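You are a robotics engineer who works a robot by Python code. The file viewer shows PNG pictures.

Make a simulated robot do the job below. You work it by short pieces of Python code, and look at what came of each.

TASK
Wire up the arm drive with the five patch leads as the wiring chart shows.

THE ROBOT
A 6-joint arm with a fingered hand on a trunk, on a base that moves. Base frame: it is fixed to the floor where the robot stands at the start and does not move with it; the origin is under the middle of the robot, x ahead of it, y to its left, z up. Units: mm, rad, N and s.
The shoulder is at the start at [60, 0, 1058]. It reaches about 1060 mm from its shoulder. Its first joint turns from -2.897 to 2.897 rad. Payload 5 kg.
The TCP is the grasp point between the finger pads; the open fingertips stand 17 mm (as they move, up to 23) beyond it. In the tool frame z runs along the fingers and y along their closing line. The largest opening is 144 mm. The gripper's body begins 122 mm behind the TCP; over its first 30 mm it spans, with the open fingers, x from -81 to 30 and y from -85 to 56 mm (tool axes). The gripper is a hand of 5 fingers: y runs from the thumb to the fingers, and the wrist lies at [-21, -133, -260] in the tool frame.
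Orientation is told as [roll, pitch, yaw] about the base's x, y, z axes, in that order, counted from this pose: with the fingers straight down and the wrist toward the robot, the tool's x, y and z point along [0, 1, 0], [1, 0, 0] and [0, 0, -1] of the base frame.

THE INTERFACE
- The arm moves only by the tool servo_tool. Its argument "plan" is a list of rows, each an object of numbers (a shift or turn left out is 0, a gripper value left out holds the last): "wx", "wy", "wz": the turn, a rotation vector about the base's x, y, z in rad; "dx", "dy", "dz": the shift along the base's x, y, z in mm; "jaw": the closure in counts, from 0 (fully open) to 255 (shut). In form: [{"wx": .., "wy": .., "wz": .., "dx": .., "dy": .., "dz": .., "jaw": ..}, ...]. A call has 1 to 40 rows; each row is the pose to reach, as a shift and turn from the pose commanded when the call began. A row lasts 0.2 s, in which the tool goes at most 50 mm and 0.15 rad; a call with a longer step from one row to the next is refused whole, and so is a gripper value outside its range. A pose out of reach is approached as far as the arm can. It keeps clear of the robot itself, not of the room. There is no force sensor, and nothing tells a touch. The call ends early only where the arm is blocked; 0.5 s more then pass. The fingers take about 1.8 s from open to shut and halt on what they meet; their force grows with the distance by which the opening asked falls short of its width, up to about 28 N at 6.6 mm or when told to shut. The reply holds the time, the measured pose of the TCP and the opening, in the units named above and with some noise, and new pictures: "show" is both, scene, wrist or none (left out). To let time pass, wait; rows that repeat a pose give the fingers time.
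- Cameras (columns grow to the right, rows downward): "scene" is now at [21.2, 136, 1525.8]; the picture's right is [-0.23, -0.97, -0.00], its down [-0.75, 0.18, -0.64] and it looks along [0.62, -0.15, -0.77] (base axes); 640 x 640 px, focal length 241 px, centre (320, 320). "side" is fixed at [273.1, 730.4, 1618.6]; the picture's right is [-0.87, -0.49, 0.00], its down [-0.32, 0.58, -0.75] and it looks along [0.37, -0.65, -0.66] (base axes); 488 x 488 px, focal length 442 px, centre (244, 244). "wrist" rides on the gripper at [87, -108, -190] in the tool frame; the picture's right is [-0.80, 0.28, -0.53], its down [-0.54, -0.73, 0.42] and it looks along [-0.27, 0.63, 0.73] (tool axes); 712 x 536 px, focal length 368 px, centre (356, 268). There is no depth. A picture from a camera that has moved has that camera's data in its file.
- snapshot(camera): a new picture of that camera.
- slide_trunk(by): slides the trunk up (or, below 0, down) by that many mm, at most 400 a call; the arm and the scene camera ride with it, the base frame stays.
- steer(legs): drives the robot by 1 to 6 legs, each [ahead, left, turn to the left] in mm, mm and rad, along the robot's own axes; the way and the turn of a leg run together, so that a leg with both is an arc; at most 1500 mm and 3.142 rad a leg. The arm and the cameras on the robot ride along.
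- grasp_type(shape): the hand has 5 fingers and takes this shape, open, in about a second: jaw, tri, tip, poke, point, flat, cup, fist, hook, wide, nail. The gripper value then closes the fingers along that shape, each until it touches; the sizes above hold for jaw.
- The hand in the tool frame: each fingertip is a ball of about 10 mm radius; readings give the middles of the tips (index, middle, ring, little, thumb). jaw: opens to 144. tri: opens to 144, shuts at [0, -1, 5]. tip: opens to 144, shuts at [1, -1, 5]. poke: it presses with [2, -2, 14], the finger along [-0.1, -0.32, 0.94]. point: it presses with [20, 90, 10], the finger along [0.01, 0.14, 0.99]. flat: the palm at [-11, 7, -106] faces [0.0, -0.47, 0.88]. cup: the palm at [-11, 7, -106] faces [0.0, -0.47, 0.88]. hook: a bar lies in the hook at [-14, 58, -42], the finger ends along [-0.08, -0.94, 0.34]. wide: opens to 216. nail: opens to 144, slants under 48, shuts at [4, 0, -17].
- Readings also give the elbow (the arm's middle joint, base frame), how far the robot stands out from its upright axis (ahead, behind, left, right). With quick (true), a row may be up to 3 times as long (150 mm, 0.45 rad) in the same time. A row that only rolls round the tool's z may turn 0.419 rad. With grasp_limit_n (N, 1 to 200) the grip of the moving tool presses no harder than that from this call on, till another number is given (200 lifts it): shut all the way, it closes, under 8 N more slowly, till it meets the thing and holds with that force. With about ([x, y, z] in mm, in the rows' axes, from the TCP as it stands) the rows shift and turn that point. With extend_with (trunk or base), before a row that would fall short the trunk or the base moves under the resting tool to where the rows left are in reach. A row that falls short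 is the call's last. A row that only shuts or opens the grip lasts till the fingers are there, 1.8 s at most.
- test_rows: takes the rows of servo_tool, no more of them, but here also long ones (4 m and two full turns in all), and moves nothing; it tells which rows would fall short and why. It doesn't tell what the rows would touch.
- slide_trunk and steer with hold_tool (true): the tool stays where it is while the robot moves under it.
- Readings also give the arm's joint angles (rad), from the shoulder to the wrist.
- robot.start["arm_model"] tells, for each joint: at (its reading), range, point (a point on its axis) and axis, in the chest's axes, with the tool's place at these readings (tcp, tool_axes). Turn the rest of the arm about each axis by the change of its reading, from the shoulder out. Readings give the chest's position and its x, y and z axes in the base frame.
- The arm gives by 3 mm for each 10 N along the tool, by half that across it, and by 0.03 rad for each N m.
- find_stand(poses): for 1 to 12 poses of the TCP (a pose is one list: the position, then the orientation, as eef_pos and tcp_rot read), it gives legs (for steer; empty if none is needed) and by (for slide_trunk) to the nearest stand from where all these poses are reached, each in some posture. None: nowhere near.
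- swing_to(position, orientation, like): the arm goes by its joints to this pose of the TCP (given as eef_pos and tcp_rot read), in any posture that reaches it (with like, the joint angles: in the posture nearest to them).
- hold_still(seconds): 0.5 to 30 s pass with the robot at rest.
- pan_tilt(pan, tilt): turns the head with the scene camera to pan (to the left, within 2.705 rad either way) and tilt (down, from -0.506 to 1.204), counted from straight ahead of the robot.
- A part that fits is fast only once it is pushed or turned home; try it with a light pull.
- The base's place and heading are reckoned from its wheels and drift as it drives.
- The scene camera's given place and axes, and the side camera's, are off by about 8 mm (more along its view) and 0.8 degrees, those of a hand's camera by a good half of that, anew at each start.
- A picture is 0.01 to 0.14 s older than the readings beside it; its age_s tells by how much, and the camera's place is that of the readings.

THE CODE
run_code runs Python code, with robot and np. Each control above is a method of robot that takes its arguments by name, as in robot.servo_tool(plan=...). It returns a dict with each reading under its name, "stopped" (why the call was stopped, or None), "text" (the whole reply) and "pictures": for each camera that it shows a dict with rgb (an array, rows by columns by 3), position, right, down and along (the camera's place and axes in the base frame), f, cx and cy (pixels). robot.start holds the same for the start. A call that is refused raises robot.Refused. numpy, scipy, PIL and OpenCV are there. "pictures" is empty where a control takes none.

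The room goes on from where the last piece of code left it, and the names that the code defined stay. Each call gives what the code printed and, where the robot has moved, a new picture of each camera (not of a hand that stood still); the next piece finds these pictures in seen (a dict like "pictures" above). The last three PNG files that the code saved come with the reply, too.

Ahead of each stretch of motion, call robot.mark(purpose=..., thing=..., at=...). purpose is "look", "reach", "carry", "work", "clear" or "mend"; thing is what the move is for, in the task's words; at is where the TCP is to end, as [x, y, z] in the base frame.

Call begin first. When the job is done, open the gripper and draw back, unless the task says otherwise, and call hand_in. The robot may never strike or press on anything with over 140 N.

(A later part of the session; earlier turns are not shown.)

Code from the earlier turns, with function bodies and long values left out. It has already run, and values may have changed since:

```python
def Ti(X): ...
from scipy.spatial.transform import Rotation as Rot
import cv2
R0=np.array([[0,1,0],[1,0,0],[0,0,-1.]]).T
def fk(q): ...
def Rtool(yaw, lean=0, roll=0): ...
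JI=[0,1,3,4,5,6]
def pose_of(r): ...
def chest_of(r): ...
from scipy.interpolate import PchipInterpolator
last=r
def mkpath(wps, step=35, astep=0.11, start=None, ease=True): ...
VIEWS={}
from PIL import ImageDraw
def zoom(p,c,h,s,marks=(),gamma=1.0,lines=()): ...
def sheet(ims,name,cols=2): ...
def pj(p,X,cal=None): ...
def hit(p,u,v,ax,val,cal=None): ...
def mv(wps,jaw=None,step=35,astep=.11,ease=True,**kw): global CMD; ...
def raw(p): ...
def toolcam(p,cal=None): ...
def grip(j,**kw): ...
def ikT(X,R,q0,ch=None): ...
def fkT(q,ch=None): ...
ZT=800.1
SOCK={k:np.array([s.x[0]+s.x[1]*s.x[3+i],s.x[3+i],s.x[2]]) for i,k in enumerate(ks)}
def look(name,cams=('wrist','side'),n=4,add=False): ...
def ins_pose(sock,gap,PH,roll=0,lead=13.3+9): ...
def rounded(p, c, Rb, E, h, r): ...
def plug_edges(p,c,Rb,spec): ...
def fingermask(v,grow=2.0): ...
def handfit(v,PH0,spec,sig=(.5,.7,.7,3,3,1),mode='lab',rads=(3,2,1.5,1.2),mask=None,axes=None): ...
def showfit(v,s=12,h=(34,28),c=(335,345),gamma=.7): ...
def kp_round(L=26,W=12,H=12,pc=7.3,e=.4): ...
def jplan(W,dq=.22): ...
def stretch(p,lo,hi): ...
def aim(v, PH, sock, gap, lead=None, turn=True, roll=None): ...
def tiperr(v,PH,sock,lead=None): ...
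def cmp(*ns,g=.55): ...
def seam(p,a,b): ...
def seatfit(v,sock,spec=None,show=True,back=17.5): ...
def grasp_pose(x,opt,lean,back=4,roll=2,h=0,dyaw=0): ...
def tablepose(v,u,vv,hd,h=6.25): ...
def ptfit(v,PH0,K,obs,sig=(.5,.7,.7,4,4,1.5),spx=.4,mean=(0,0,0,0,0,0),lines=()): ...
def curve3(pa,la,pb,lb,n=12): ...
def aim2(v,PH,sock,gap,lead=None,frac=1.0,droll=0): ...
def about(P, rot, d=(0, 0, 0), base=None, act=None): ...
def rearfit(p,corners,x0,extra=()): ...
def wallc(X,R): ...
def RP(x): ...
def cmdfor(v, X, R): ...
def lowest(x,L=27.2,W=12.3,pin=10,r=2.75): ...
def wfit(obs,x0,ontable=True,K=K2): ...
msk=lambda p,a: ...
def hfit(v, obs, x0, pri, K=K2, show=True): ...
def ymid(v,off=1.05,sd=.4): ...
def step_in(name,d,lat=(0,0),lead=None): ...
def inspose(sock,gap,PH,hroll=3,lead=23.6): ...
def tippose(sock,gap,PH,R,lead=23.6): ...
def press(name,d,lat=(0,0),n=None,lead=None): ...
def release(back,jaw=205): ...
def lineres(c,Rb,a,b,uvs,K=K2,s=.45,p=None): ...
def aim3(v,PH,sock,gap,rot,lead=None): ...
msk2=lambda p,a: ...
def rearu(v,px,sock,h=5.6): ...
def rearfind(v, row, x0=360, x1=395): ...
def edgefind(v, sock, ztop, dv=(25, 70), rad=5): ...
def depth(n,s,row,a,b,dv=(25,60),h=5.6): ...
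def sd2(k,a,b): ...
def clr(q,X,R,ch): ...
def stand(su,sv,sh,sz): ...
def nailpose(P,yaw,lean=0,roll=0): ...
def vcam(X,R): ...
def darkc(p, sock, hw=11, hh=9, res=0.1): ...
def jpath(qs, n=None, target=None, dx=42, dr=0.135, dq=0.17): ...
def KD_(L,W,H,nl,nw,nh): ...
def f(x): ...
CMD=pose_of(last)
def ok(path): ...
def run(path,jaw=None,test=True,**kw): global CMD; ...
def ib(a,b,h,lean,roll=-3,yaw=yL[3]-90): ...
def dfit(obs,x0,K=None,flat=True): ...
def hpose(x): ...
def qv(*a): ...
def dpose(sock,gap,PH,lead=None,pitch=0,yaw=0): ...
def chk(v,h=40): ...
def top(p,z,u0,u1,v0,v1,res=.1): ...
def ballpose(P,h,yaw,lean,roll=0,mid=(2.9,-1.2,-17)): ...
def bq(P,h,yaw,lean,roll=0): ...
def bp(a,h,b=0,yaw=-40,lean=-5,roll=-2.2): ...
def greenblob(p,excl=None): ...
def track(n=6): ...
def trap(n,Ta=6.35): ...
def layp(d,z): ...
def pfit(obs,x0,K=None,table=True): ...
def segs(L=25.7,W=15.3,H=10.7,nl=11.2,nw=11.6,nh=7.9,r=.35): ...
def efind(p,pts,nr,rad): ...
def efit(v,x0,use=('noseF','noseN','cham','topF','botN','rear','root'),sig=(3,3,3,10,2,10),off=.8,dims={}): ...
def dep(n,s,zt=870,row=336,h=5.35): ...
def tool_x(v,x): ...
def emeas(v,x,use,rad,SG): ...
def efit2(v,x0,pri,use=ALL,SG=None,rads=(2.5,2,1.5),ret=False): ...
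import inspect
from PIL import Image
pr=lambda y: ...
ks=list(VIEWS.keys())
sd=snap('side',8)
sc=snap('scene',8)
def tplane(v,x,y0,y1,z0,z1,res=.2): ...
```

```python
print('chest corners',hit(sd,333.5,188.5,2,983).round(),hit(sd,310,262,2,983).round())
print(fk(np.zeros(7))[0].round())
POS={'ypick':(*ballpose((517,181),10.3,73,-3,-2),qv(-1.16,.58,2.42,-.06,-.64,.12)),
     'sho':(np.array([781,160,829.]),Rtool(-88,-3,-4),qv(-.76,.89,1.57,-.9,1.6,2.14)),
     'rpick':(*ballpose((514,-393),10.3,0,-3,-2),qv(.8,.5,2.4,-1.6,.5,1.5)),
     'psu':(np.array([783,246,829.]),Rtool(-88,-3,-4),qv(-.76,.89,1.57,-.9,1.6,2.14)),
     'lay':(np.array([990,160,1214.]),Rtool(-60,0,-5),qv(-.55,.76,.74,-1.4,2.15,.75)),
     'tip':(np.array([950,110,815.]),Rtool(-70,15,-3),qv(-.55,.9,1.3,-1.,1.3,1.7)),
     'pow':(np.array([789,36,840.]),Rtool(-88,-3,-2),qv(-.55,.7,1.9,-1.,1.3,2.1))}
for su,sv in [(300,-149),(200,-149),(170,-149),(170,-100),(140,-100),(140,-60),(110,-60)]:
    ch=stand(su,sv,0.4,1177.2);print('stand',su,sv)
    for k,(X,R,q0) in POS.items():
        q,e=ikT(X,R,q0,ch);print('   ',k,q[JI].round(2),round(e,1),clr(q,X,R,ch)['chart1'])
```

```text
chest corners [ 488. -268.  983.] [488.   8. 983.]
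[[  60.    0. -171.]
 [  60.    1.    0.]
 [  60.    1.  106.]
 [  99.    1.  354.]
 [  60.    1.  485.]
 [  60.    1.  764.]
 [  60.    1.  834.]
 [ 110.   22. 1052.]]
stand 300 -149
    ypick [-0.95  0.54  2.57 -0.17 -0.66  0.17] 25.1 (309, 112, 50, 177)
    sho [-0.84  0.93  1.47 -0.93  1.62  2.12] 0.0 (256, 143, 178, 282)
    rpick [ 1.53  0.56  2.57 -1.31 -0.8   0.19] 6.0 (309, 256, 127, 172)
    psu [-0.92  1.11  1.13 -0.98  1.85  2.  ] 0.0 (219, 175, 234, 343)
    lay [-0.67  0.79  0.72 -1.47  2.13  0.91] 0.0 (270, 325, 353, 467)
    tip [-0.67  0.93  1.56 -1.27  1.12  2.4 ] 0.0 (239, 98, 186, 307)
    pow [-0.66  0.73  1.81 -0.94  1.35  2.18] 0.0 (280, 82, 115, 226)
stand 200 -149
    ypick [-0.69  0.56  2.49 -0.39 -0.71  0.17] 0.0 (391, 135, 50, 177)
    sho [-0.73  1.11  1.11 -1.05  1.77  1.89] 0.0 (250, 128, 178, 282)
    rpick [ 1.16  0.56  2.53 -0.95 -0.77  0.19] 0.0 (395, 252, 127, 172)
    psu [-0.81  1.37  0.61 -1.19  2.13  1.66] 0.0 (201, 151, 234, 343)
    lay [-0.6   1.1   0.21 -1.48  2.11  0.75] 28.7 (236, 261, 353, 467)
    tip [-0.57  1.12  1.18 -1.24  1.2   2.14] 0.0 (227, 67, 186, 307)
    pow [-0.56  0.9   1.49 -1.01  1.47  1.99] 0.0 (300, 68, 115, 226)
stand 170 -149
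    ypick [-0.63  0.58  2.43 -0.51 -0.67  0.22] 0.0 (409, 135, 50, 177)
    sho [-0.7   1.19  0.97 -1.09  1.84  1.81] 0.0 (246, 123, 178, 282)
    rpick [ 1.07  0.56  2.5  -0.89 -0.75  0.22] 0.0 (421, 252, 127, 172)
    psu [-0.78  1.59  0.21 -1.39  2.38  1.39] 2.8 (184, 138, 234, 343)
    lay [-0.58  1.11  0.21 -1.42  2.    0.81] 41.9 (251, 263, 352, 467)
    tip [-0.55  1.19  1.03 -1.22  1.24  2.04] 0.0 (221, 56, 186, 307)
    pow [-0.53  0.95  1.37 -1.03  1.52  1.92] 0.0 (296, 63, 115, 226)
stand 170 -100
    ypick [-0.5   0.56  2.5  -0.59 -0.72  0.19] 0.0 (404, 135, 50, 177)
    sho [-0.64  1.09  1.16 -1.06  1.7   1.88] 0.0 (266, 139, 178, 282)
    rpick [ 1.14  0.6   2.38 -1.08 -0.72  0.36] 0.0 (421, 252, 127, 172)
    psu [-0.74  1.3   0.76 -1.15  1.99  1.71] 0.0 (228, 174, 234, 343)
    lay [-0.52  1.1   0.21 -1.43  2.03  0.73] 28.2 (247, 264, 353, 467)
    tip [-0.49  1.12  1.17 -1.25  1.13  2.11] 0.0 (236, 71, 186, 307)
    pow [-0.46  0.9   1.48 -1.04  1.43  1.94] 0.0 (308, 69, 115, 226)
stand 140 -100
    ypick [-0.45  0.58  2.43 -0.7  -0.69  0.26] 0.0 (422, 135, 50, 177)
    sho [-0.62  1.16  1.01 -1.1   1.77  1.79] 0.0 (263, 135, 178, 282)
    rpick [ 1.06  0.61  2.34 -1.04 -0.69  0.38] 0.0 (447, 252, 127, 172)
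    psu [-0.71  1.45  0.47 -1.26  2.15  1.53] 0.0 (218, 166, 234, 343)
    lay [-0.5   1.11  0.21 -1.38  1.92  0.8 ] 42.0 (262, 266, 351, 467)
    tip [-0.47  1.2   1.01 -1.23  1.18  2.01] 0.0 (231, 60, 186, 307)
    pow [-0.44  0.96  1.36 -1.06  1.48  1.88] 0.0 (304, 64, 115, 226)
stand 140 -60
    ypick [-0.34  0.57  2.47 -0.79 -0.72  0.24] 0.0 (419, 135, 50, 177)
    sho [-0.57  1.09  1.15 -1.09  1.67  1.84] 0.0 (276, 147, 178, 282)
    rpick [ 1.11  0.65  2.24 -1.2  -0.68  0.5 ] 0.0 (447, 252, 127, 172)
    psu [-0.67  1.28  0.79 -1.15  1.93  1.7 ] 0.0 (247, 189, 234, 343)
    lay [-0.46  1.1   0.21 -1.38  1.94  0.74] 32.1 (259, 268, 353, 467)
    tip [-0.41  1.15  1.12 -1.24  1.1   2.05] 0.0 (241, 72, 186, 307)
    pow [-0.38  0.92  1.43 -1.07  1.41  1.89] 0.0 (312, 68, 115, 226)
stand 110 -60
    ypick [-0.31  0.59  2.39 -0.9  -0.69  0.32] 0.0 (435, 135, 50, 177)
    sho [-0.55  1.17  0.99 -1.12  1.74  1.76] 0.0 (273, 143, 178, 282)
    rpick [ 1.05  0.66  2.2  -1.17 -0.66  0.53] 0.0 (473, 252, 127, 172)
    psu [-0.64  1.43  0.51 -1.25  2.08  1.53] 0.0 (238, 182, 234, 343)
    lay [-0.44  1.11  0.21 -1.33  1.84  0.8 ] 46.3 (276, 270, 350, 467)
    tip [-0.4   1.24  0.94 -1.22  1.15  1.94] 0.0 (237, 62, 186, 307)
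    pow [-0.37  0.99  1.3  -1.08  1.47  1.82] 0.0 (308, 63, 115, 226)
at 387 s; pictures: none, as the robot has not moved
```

```python
def yrp(R): return Rot.from_matrix(R@R0.T).as_euler('xyz',degrees=True).round()
X0,Rc0=CMD
W=[(X0+[-3,0,25],Rc0),(np.array([787,-25,905.]),Rtool(-85,-3,-4)),(np.array([795,70,925.]),Rtool(-78,0,-2)),(np.array([770,185,920.]),Rtool(-42,0,0)),(np.array([705,245,905.]),Rtool(8,0,0)),(np.array([655,245,900.]),Rtool(45,-3,-2))]
path=mkpath(W,step=40,astep=.125,start=CMD);print(len(path[1]))
q=np.array(last['joint angles']);ch=chest_of(last)
for i,(X,R) in enumerate(path[1]):
    q,e=ikT(X,R,q);print(i,X.round(),yrp(R),q[JI].round(2),round(e),clr(q,X,R,ch)['chart1'])
qe=q
ch2=stand(170,-149.3,.4,1177.2)
for yw in (55,60,65,73):
    X,R=ballpose((517,181),10.3,yw,-4,-2);q,e=ikT(X,R,qv(-.63,.58,2.43,-.51,-.67,.22),ch2);print(yw,q[JI].round(2),round(e),clr(q,X,R,ch2)['chart1'])
```

```text
25
0 [785. -44. 870.] [ -7.  -5. -86.] [-0.54  0.63  1.93 -1.03  1.37  2.07] 0 (290, 88, 102, 219)
1 [786. -36. 893.] [ -5.  -5. -85.] [-0.56  0.56  1.96 -1.04  1.38  2.08] 0 (300, 90, 90, 202)
2 [788. -19. 908.] [ -3.  -4. -84.] [-0.59  0.52  1.97 -1.04  1.38  2.09] 0 (306, 91, 82, 191)
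3 [790.   6. 916.] [ -2.  -3. -82.] [-0.64  0.52  1.94 -1.03  1.39  2.08] 0 (308, 98, 79, 187)
4 [793.  38. 922.] [ -1.  -3. -80.] [-0.69  0.53  1.9  -1.03  1.41  2.07] 0 (308, 111, 79, 190)
5 [795.  69. 925.] [ -0.  -2. -78.] [-0.73  0.55  1.86 -1.03  1.42  2.07] 0 (308, 125, 83, 195)
6 [794.  94. 925.] [ -0.  -2. -72.] [-0.78  0.55  1.85 -1.04  1.39  2.04] 0 (308, 132, 86, 199)
7 [790. 120. 924.] [ -0.  -1. -65.] [-0.82  0.55  1.85 -1.06  1.35  2.01] 0 (308, 141, 91, 204)
8 [785. 144. 923.] [ -0.  -1. -58.] [-0.86  0.54  1.86 -1.08  1.29  1.98] 0 (308, 150, 98, 211)
9 [778. 166. 922.] [ -0.  -0. -51.] [-0.9   0.53  1.89 -1.09  1.22  1.96] 0 (308, 157, 104, 217)
10 [771. 183. 920.] [ -0.  -0. -43.] [-0.93  0.51  1.92 -1.12  1.14  1.93] 0 (308, 161, 108, 222)
11 [763. 198. 918.] [  0.   0. -35.] [-0.96  0.49  1.96 -1.16  1.06  1.92] 0 (308, 162, 110, 225)
12 [753. 212. 916.] [  0.   0. -27.] [-0.98  0.47  2.   -1.2   0.97  1.91] 0 (308, 164, 113, 229)
13 [743. 224. 913.] [  0.   0. -19.] [-1.    0.45  2.05 -1.25  0.89  1.9 ] 0 (308, 164, 114, 231)
14 [732. 234. 910.] [  0.   0. -11.] [-1.01  0.43  2.09 -1.3   0.8   1.91] 0 (308, 162, 115, 231)
15 [721. 241. 908.] [ 0.  0. -3.] [-1.02  0.41  2.14 -1.37  0.71  1.92] 0 (308, 159, 113, 228)
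16 [711. 244. 906.] [0. 0. 4.] [-1.02  0.38  2.19 -1.45  0.62  1.94] 0 (308, 154, 109, 223)
17 [702. 245. 905.] [-0. -0. 10.] [-1.01  0.36  2.23 -1.56  0.55  1.98] 0 (308, 148, 104, 216)
18 [693. 245. 903.] [-1. -1. 17.] [-1.01  0.34  2.27 -1.68  0.49  2.03] 0 (308, 144, 99, 209)
19 [686. 245. 903.] [-1. -1. 22.] [-1.    0.32  2.31 -1.81  0.44  2.1 ] 0 (308, 140, 95, 203)
20 [679. 245. 902.] [-1. -1. 28.] [-0.99  0.31  2.34 -1.95  0.4   2.17] 0 (308, 137, 92, 198)
21 [672. 245. 901.] [-2. -2. 32.] [-0.98  0.3   2.36 -2.1   0.36  2.26] 0 (308, 134, 89, 193)
22 [666. 245. 901.] [-2. -2. 37.] [-0.97  0.29  2.38 -2.25  0.34  2.35] 0 (308, 132, 87, 189)
23 [661. 245. 900.] [-3. -2. 41.] [-0.96  0.28  2.4  -2.42  0.32  2.45] 0 (308, 130, 85, 185)
24 [655. 245. 900.] [-3. -2. 45.] [-0.95  0.27  2.41 -2.59  0.3   2.56] 0 (308, 128, 84, 182)
55 [-0.77  0.57  2.48  0.07 -0.69  0.08] 0 (421, 173, 59, 197)
60 [-0.73  0.57  2.48 -0.08 -0.68  0.1 ] 0 (419, 164, 57, 192)
65 [-0.7   0.57  2.46 -0.22 -0.68  0.13] 0 (416, 154, 55, 187)
73 [-0.64  0.58  2.43 -0.46 -0.67  0.18] 0 (410, 138, 52, 178)
at 387 s; pictures: none, as the robot has not moved
```

```python
def line(qs,ch,n=12):
    qs=np.array(qs);s=np.r_[0,np.cumsum(np.abs(np.diff(qs,axis=0)*[3,3,0,2,1,1,1]).max(1))];f=PchipInterpolator(s,qs)
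    for t in np.linspace(0,s[-1],n+1):
        q=f(t);X,R=fkT(q,ch);print(X.round(),yrp(R),q[JI].round(2),clr(q,X,R,ch)['chart1'])
qa,e=ikT([735,250,915],Rtool(-5,0,0),qv(-1.0,.40,2.15,-1.35,.7,1.9));print(qa,e)
Xb,Rb_=ballpose((520,190),55,62,-4,-2);qb,e=ikT(Xb,Rb_,qv(-.73,.57,2.48,-.08,-.68,.1),ch2);print(qb,e)
line([qa,qb],ch2)
print('--- to shoulder')
Xs,Rs=np.array([765,162,870.]),Rtool(-88,-3,-4);qs_,e=ikT(Xs,Rs,qv(-.7,1.19,.97,-1.09,1.84,1.81),ch2)
qm,e=ikT([700,215,905],Rtool(-25,-3,-2),qv(-.8,.6,1.8,-1.2,.9,1.5),ch2);print(qm,e)
Xb,Rb_=ballpose((520,190),40,62,-4,-2);qb2,e=ikT(Xb,Rb_,qb,ch2)
line([qb2,qm,qs_],ch2,16)
```

```text
[-1.01  0.43  0.    2.08 -1.32  0.74  1.86] 2.2602752059312615e-13
[-0.73  0.42  0.    2.49 -0.23 -0.53  0.16] 2.5784361482535334e-13
[605. 250. 916.] [ 0. -0. -5.] [-1.01  0.43  2.08 -1.32  0.74  1.86] (421, 249, 133, 278)
[584. 240. 896.] [-2.  5.  1.] [-0.99  0.43  2.11 -1.23  0.63  1.71] (421, 235, 125, 269)
[564. 231. 880.] [-3.  9.  8.] [-0.96  0.43  2.15 -1.14  0.53  1.57] (421, 223, 118, 262)
[545. 224. 867.] [-2. 13. 15.] [-0.94  0.42  2.18 -1.05  0.42  1.43] (421, 211, 113, 255)
[529. 219. 856.] [-1. 15. 21.] [-0.92  0.42  2.22 -0.96  0.32  1.29] (421, 201, 109, 249)
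[516. 215. 849.] [ 1. 16. 28.] [-0.89  0.42  2.25 -0.87  0.21  1.15] (421, 193, 105, 244)
[507. 212. 843.] [ 3. 16. 35.] [-0.87  0.42  2.28 -0.78  0.1   1.01] (421, 186, 102, 240)
[501. 209. 839.] [ 4. 14. 41.] [-0.85  0.42  2.32 -0.69 -0.    0.87] (421, 181, 100, 235)
[498. 207. 836.] [ 5. 12. 46.] [-0.83  0.42  2.35 -0.6  -0.11  0.72] (421, 178, 97, 231)
[500. 205. 835.] [ 4.  9. 51.] [-0.8   0.42  2.39 -0.5  -0.22  0.58] (421, 177, 93, 227)
[505. 201. 835.] [ 3.  5. 55.] [-0.78  0.42  2.42 -0.41 -0.32  0.44] (421, 177, 89, 222)
[513. 196. 836.] [ 0.  1. 59.] [-0.76  0.42  2.46 -0.32 -0.43  0.3 ] (421, 178, 83, 217)
[524. 190. 838.] [-4. -2. 62.] [-0.73  0.42  2.49 -0.23 -0.53  0.16] (421, 180, 77, 211)
--- to shoulder
[-0.88  0.61  0.    1.81 -1.23  1.    1.75] 2.922120227449652e-13
[524. 190. 823.] [-4. -2. 62.] [-0.73  0.47  2.48 -0.19 -0.58  0.14] (421, 172, 71, 203)
[506. 199. 818.] [ 3.  5. 55.] [-0.77  0.47  2.4  -0.39 -0.35  0.43] (421, 166, 80, 212)
[505. 202. 817.] [ 5. 13. 46.] [-0.8   0.48  2.33 -0.57 -0.14  0.71] (421, 160, 83, 214)
[521. 203. 820.] [ 3. 17. 34.] [-0.82  0.49  2.25 -0.74  0.07  0.97] (421, 158, 82, 214)
[549. 204. 828.] [-1. 17. 21.] [-0.84  0.51  2.17 -0.9   0.27  1.2 ] (421, 160, 82, 215)
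[586. 207. 840.] [-4. 14.  9.] [-0.86  0.53  2.09 -1.03  0.45  1.4 ] (421, 166, 86, 218)
[626. 211. 857.] [-5.  9. -3.] [-0.87  0.55  2.01 -1.13  0.63  1.57] (421, 175, 93, 224)
[663. 214. 878.] [ -5.   3. -13.] [-0.88  0.58  1.92 -1.2   0.79  1.68] (421, 184, 100, 232)
[692. 215. 898.] [ -3.  -1. -22.] [-0.88  0.61  1.84 -1.23  0.95  1.75] (421, 195, 108, 240)
[712. 214. 916.] [ -2.  -4. -30.] [-0.88  0.63  1.75 -1.23  1.09  1.76] (420, 205, 114, 246)
[729. 210. 927.] [ -1.  -5. -38.] [-0.87  0.68  1.66 -1.23  1.22  1.77] (413, 210, 118, 250)
[741. 203. 932.] [ -1.  -6. -47.] [-0.86  0.72  1.56 -1.23  1.35  1.78] (402, 211, 121, 251)
[751. 195. 930.] [ -0.  -7. -55.] [-0.84  0.78  1.47 -1.22  1.47  1.79] (386, 208, 124, 251)
[758. 186. 923.] [ -0.  -7. -63.] [-0.82  0.85  1.37 -1.2   1.58  1.8 ] (365, 200, 128, 251)
[762. 177. 909.] [ -0.  -6. -72.] [-0.79  0.92  1.27 -1.18  1.69  1.8 ] (339, 187, 133, 252)
[765. 169. 892.] [ -1.  -5. -80.] [-0.76  1.    1.17 -1.14  1.78  1.8 ] (311, 169, 141, 254)
[765. 162. 870.] [ -3.  -4. -88.] [-0.72  1.08  1.07 -1.1   1.87  1.8 ] (280, 147, 151, 258)
at 387 s; pictures: none, as the robot has not moved
```

```python
robot.mark(purpose='clear',thing='green lead plug',at=list(map(float,Ti([786,-42,885]))))
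run((CMD,[(CMD[0]+[1,0.8,-0.4],CMD[1])]))
grip(215)
v=look('h13',('wrist',),n=4);v['cmd']=CMD
X0,Rc0=CMD
W=[(X0+[-3,0,25],Rc0),(np.array([787,-25,905.]),Rtool(-85,-3,-4)),(np.array([795,70,925.]),Rtool(-78,0,-2)),(np.array([775,185,925.]),Rtool(-42,0,0)),(np.array([735,250,925.]),Rtool(-5,0,0))]
path=mkpath(W,step=40,astep=.125,start=CMD)
print(last['width'],[p[0].round() for p in path[1][:4]])
zoom(v['wrist'],(352,333),60,7,gamma=.6).save('a.png')
```

```text
t 387.4 stop None X [789.5 -41.5 846.9] rpy [ -6.9  -5.4 -86.2] w 10.4 tips [1.7, 15.6, 6.5] [2.2, -15.0, 2.6] q [-0.543, 0.693, 0.0, 1.902, -1.033, 1.342, 2.107] chestz 1177.2
   err [0.3 1.4 0.2] [-0.23  0.17  0.09]
t 388.7 stop None X [789.3 -43.7 847.3] rpy [ -6.9  -5.3 -86.2] w 25.0 tips [0.8, 21.0, 5.7] [0.3, -18.4, 3.1] q [-0.541, 0.693, 0.0, 1.901, -1.033, 1.342, 2.105] chestz 1177.2
   err [ 0.  -0.8  0.6] [-0.12  0.17  0.09]
reg d [-0.15  0.53 -0.9 ] [-0.13 -0.1   0.04] sd [0.05 0.1  0.15] ncc 0.92 n 25172 TCP [789.63 -42.52 846.29]
25.0 [array([786., -43., 869.]), array([787., -35., 894.]), array([788., -18., 909.]), array([790.,  12., 918.])]
at 389 s; pictures: scene, wrist, side, a.png
```

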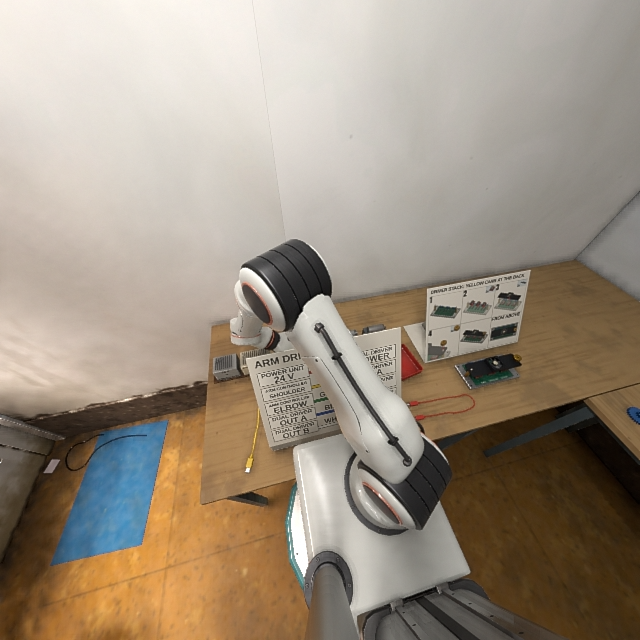

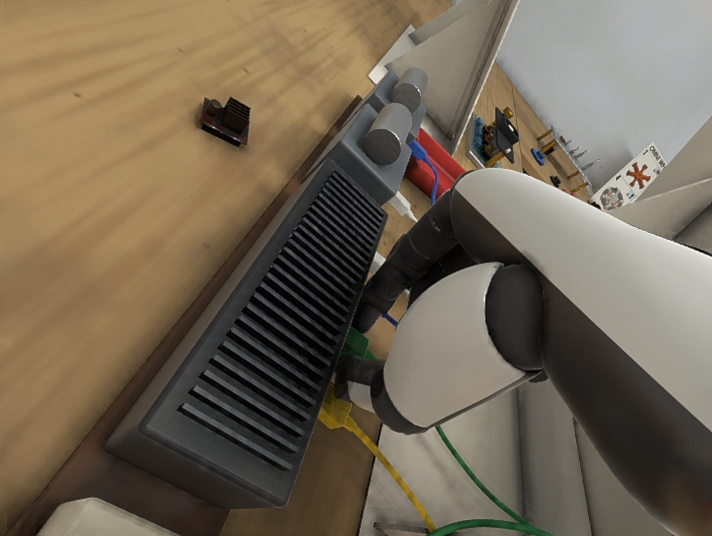

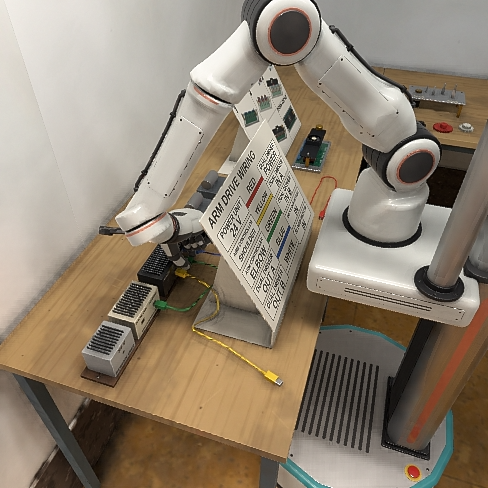

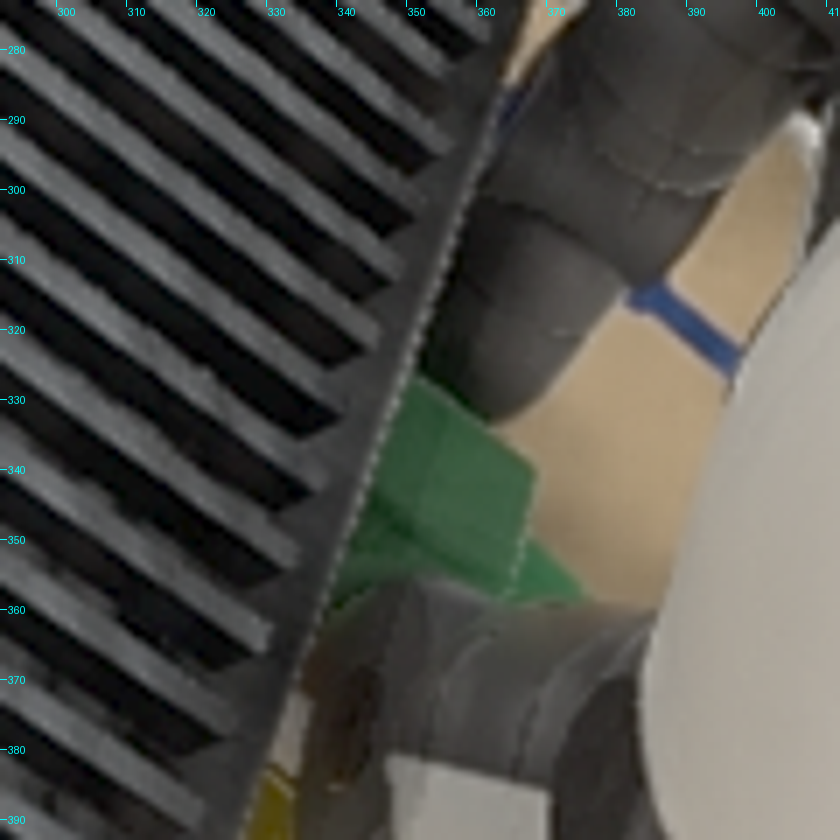

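```python
sheet([zoom(VIEWS['h12']['wrist'],(345,405),50,8,gamma=.6),zoom(v['wrist'],(345,405),50,8,gamma=.6)],'a.png')
```

```text
at 389 s; pictures: a.png
```

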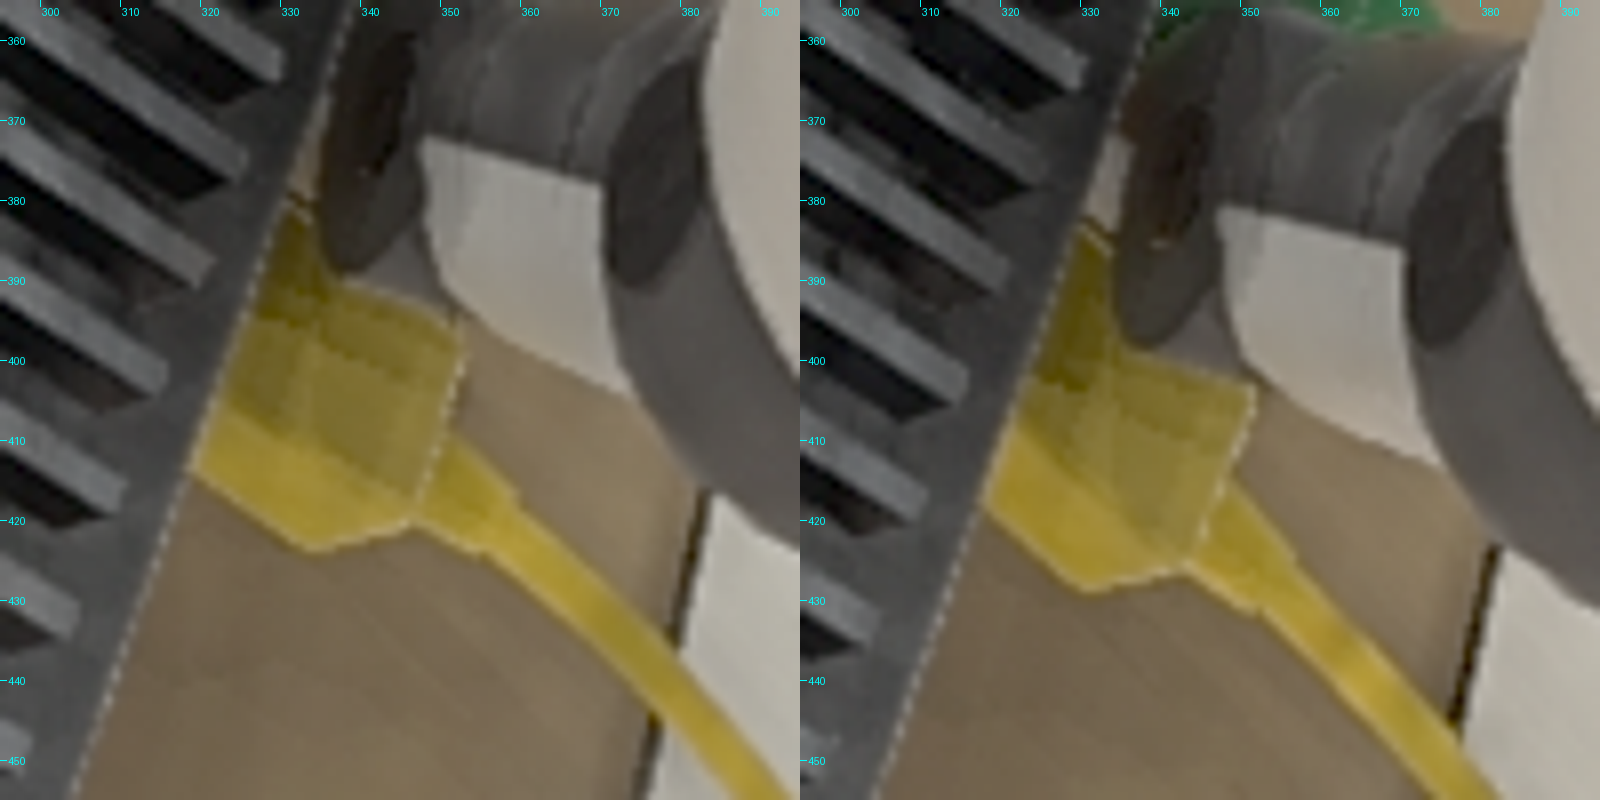

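```python
X0,Rc0=CMD
mv([(X0+[0,-0.8,5],Rc0),(X0+[-2,-0.5,22],Rc0),(np.array([787,-35,895.]),Rtool(-85,-3,-4))],step=14)
v=look('h14',('wrist','side'),n=6);v['cmd']=CMD
sheet([top(VIEWS['h4']['wrist'],847.35,760,815,-60,20,res=.1),top(v['wrist'],847.35,760,815,-60,20,res=.1)],'a.png')
```

```text
test: every row is in reach
t 390.2 stop None X [786.9 -32.8 894.2] rpy [ -3.   -4.4 -84.7] w 26.0 tips [0.8, 21.0, 5.7] [0.1, -22.4, 4.2] q [-0.571, 0.546, 0.0, 1.986, -1.049, 1.342, 2.119] chestz 1177.2
   err [-0.1  2.2 -0.8] [-0.36 -0.    0.11]
reg d [-0.46  0.67  0.04] [-0.09 -0.09  0.07] sd [0.06 0.09 0.11] ncc 0.91 n 29589 TCP [786.5  -33.04 894.06]
at 390 s; pictures: scene, wrist, side, a.png
```

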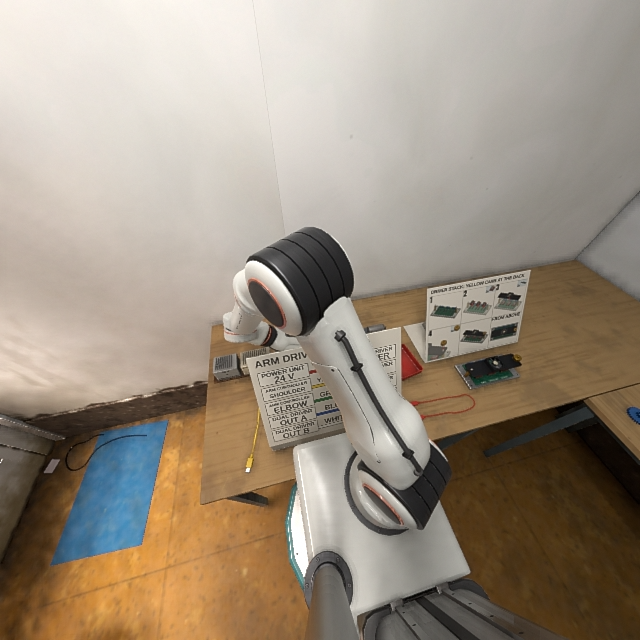

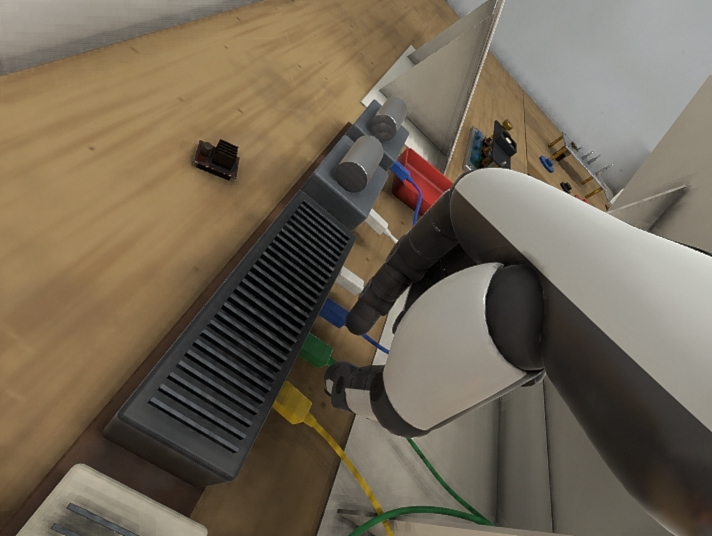

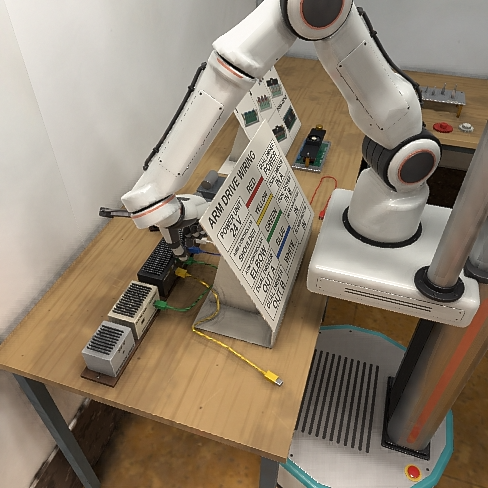

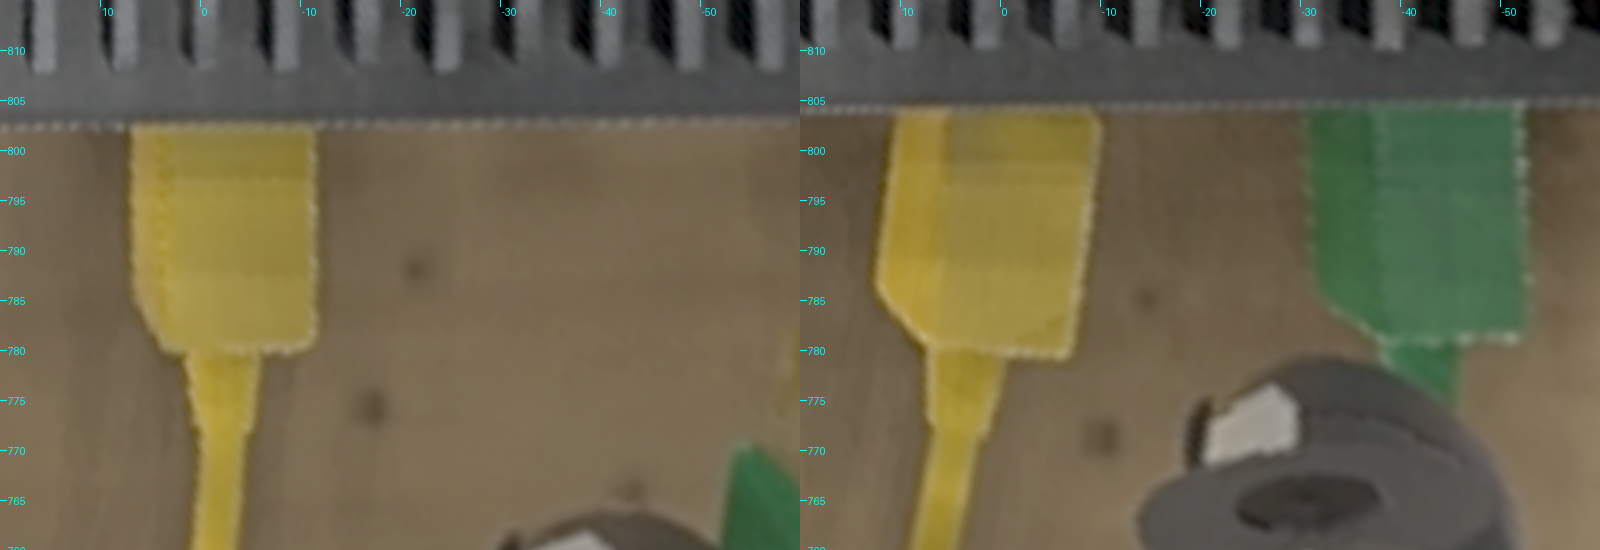

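```python
sheet([top(VIEWS['h4']['wrist'],847.35,760,815,-145,20,res=.1),top(VIEWS['h13']['wrist'],847.35,760,815,-145,20,res=.1),top(v['wrist'],847.35,760,815,-145,20,res=.1)],'a.png',1)
sheet([zoom(v['side'],(185,262),32,14),zoom(VIEWS['h5']['side'],(185,262),32,14)],'b.png')
print({k:s.round(1) for k,s in SOCK.items()})
```

```text
{'m2': array([ 813.2, -343.6,  842. ]), 'm1': array([ 812. , -223.6,  842. ]), 'outB': array([ 811. , -123.4,  842. ]), 'outA': array([810.7, -83.5, 842. ]), 'elbow': array([809.5, 108.4, 841.9]), 'shoulder': array([809.2, 162.3, 841.9]), 'inB': array([810.3, -44. , 842. ]), 'inA': array([809.9,  -3.9, 842. ]), 'power': array([809.5,  36.1, 842. ]), 'psu': array([808.4, 246. , 842.1])}
at 390 s; pictures: a.png, b.png
```

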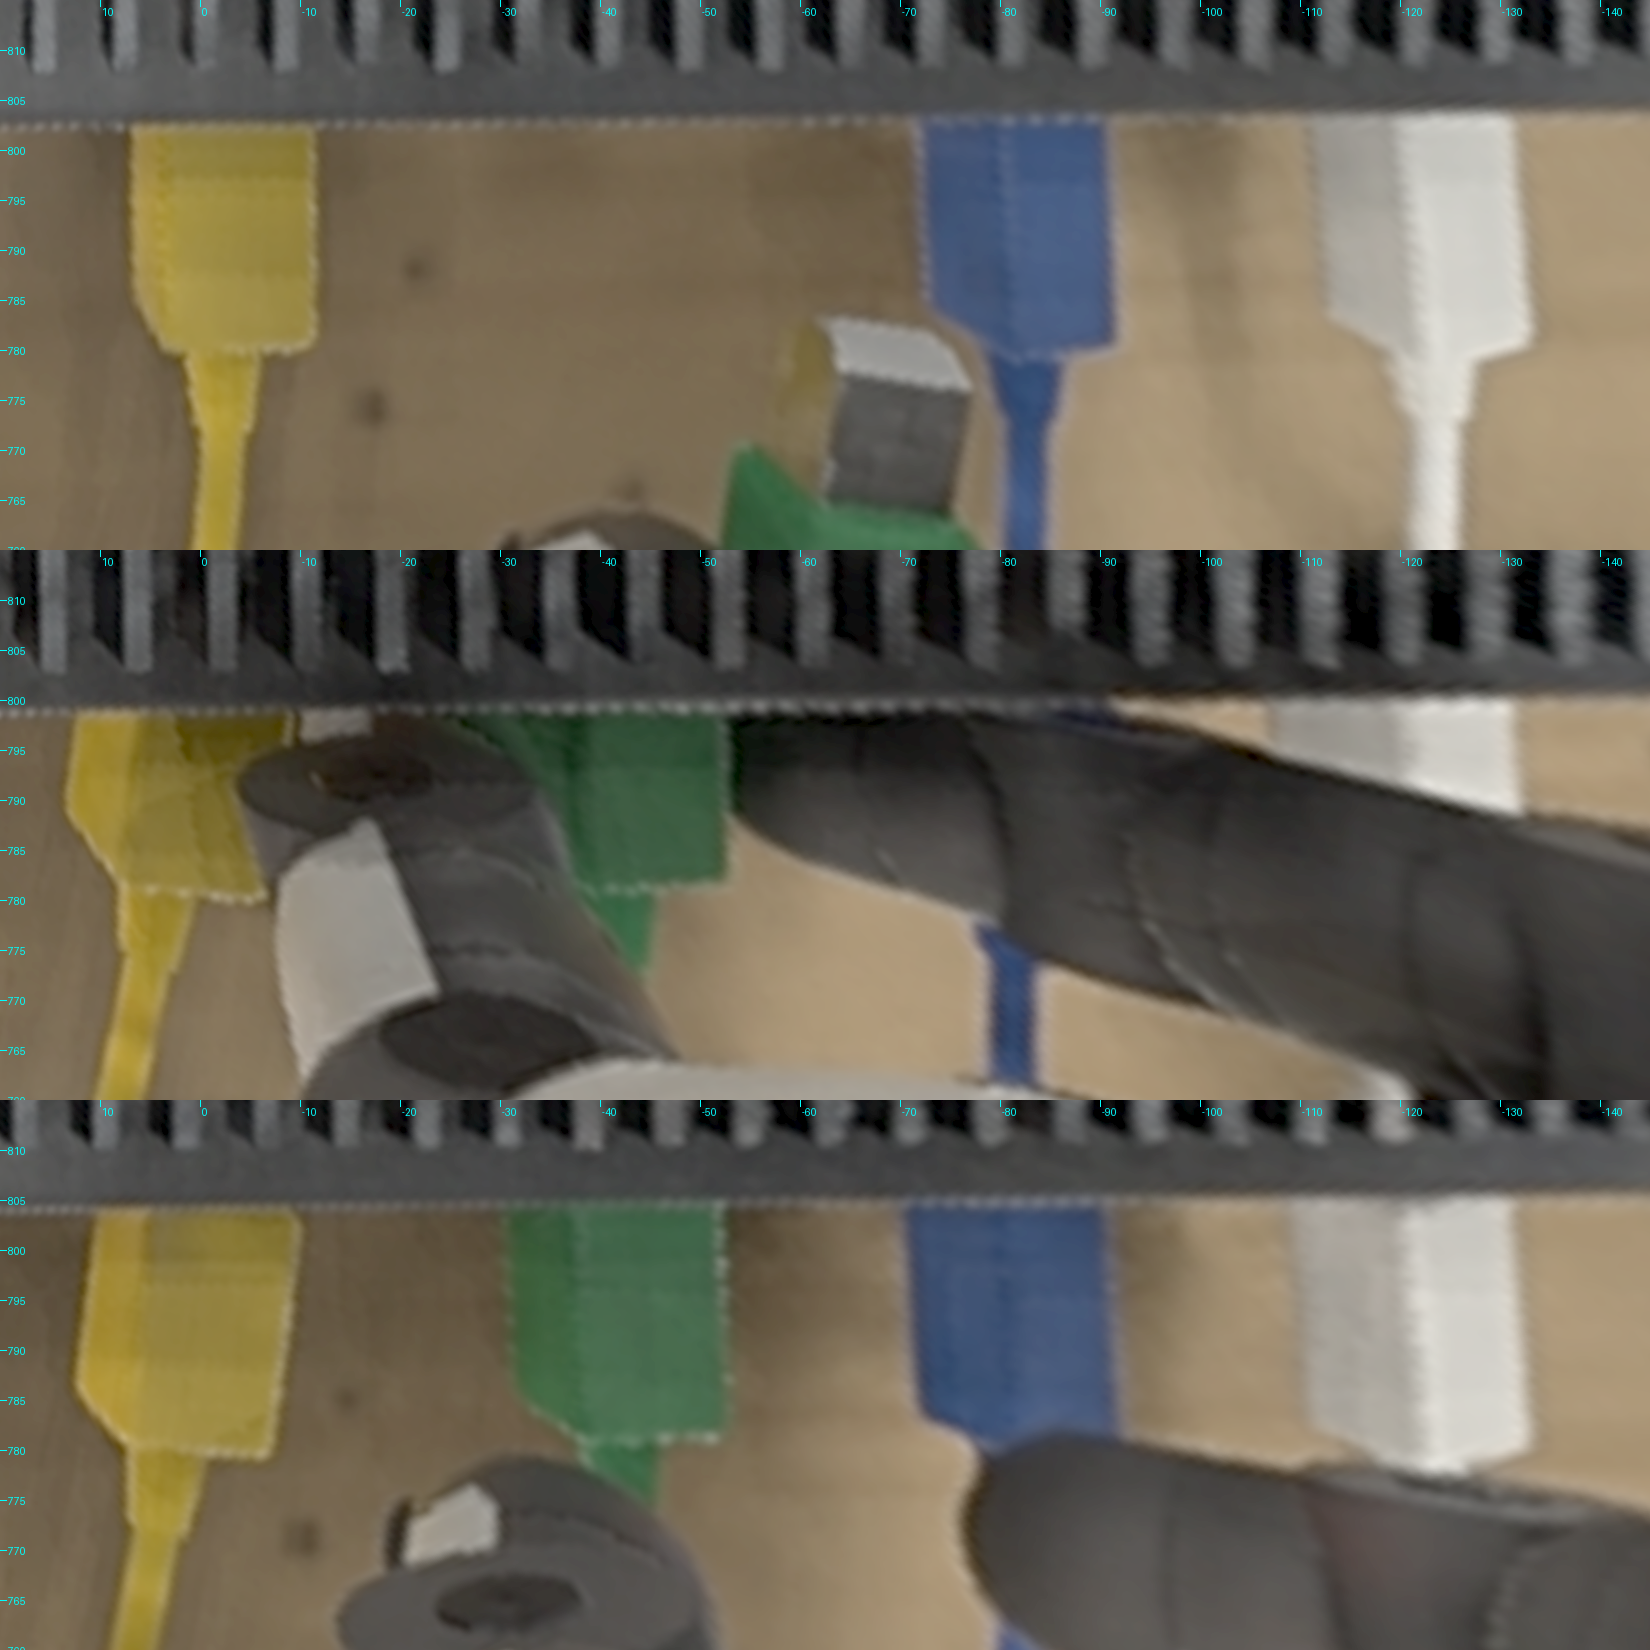

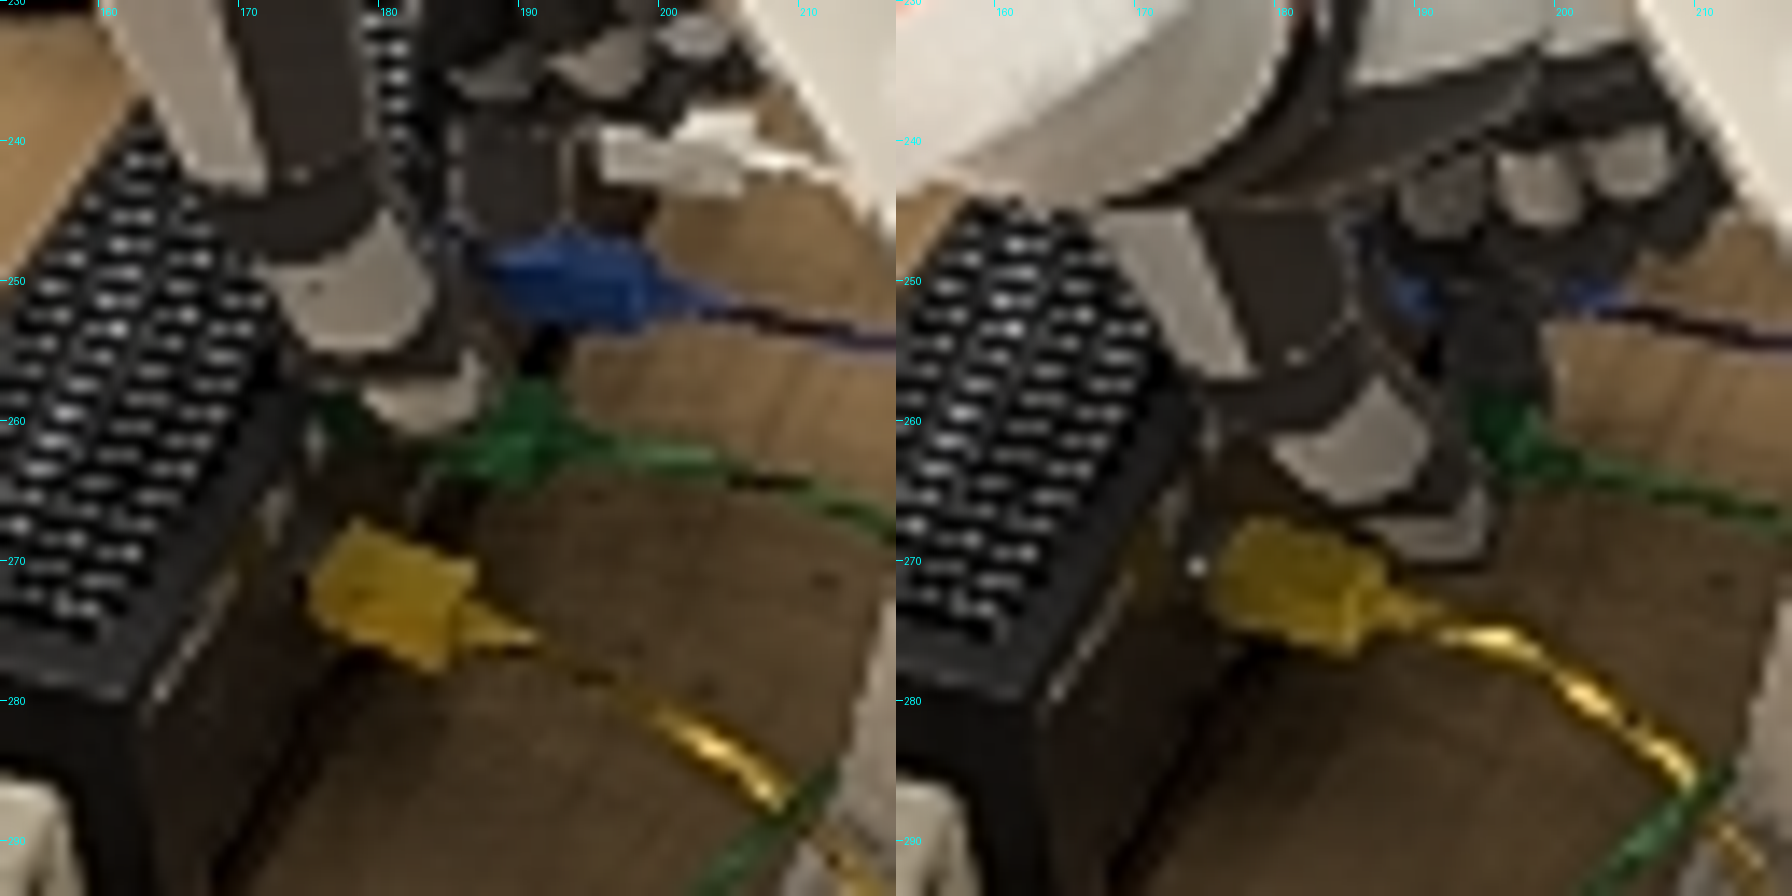

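```python
S_=SOCK['inA']
Rg=Rtool(-89.4,-4,-4);Xg=np.array([788.6,0.7,849.4])
Xc,Rc=cmdfor(v,Xg,Rg);Xc[1]+=0.6;print(Xc)
robot.mark(purpose='mend',thing='yellow lead plug in DRIVER IN A, knocked askew',at=list(map(float,Ti(Xc))))
mv([(Xc+[0,-8,33],Rc),(Xc+[0,0,17],Rc),(Xc+[0,0,4],Rc)],step=13)
v=look('i1',('wrist','side'),n=5);v['cmd']=CMD
X,R=v['tp'];tp=np.array(last['fingertips']);print('balls',(X+R@tp[0]).round(1),(X+R@tp[4]).round(1))
zoom(v['wrist'],(352,333),60,7,gamma=.6).save('a.png')
```

```text
[789.1   -0.66 850.34]
test: every row is in reach
t 392.0 stop None X [789.8   1.2 852.8] rpy [ -4.1  -3.8 -89.2] w 25.0 tips [0.8, 21.0, 5.7] [0.1, -22.4, 4.2] q [-0.606, 0.696, 0.0, 1.85, -0.977, 1.381, 2.154] chestz 1177.2
   err [ 0.7  1.9 -1.5] [-0.24 -0.05  0.09]
reg d [-0.51  0.44  0.05] [-0.16 -0.04 -0.03] sd [0.05 0.07 0.15] ncc 0.9 n 27198 TCP [789.72   1.18 853.31]
balls [790.4 -20.2 849.1] [789.3  23.2 847.5]
at 392 s; pictures: scene, wrist, side, a.png
```

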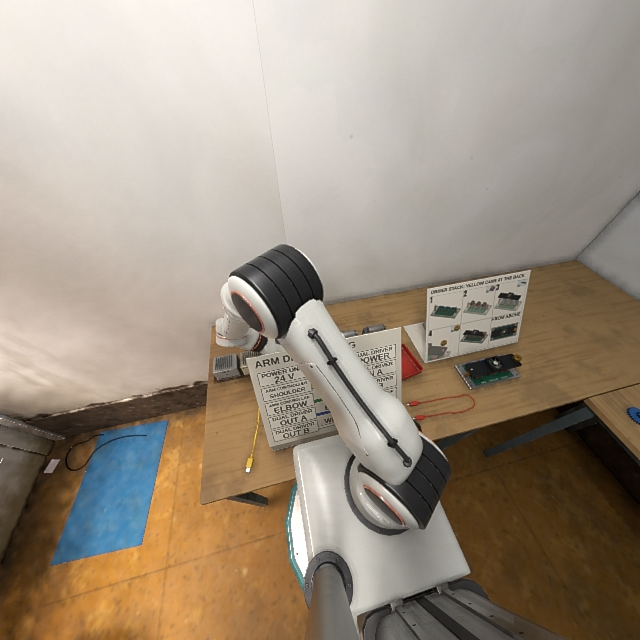

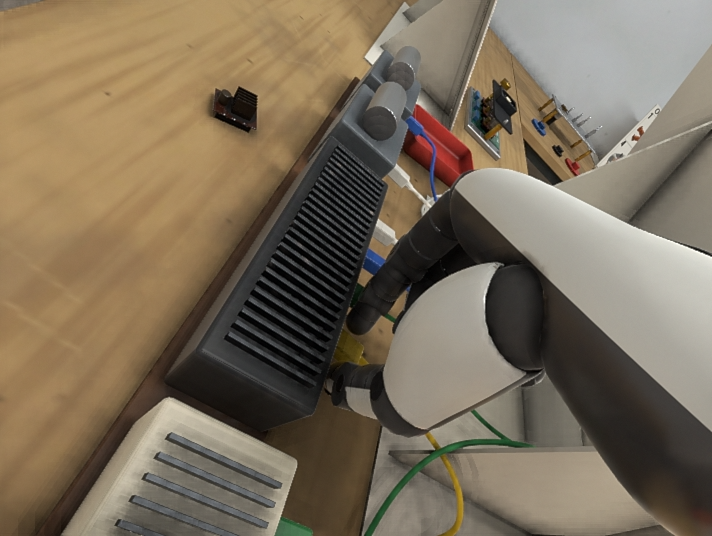

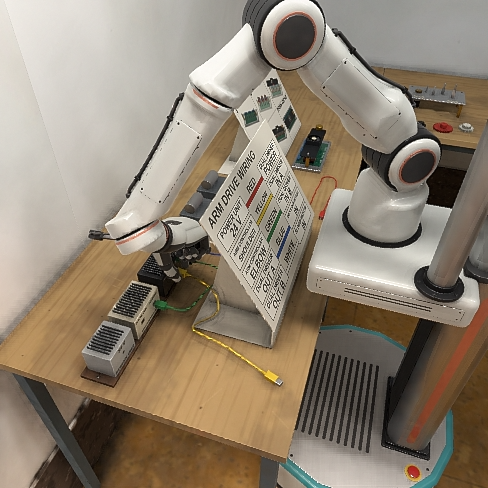

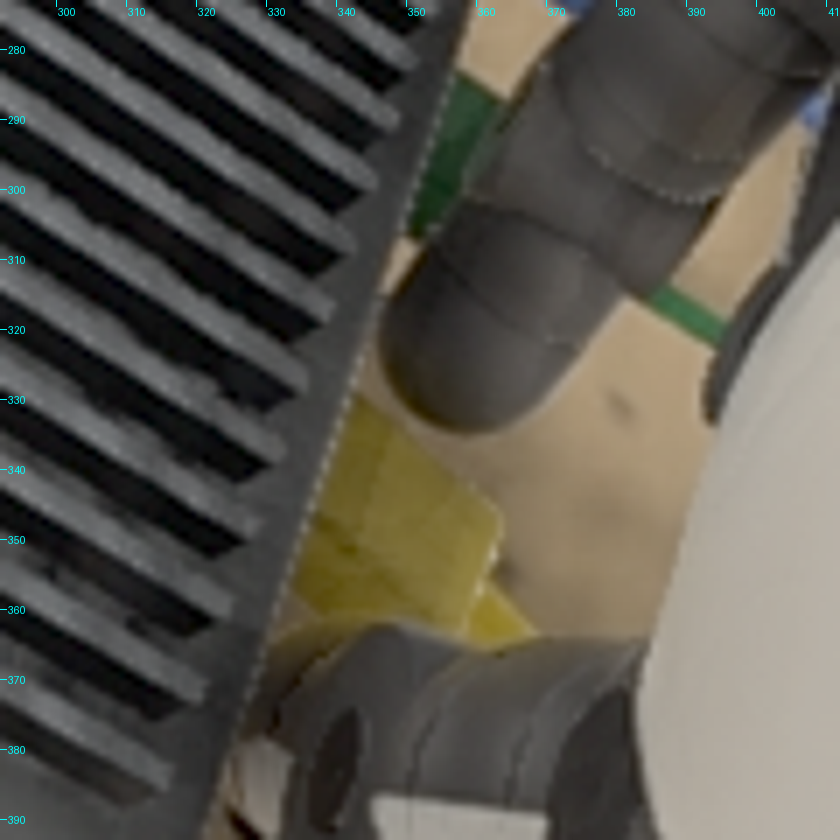

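```python
X0,Rc0=CMD
run((CMD,[(X0+d,Rc0) for d in ([-1,-0.3,-3.6],[-1,-1.8,-3.8],[-1,-3.4,-3.8],[-1,-4.7,-3.8])]),jaw=[215,222,229,238])
grip(255)
v=look('i2',('wrist',),n=5);v['cmd']=CMD
X,R=v['tp'];tp=np.array(last['fingertips']);print('balls',(X+R@tp[0]).round(1),(X+R@tp[4]).round(1),'give',(X-CMD[0]).round(2))
sheet([top(VIEWS['i1']['wrist'],847.35,760,815,-60,20,res=.1),top(v['wrist'],847.35,760,815,-60,20,res=.1),zoom(v['wrist'],(352,333),40,10,gamma=.6)],'a.png')
```

```text
test: every row is in reach
t 393.3 stop None X [788.2  -3.  850.4] rpy [ -4.2  -4.1 -89.4] w 18.9 tips [3.3, 15.1, 4.1] [-0.7, -13.9, 3.1] q [-0.599, 0.7, 0.0, 1.861, -0.977, 1.367, 2.162] chestz 1177.2
   err [ 0.1  2.4 -0.1] [-0.47  0.07 -0.08]
t 393.9 stop None X [787.1  -5.4 851. ] rpy [ -4.2  -4.1 -89.4] w 18.4 tips [3.8, 14.6, 4.0] [-0.7, -13.9, 3.1] q [-0.599, 0.698, 0.0, 1.861, -0.977, 1.367, 2.164] chestz 1177.2
   err [-1.  -0.   0.5] [-0.47  0.07 -0.08]
reg d [-0.5   1.08 -0.84] [-0.11 -0.02  0.01] sd [0.05 0.08 0.14] ncc 0.91 n 26146 TCP [787.42  -4.01 849.67]
balls [791.1 -18.8 846.5] [786.4   9.6 845.6] give [-0.69  1.36 -0.87]
at 394 s; pictures: scene, wrist, side, a.png
```

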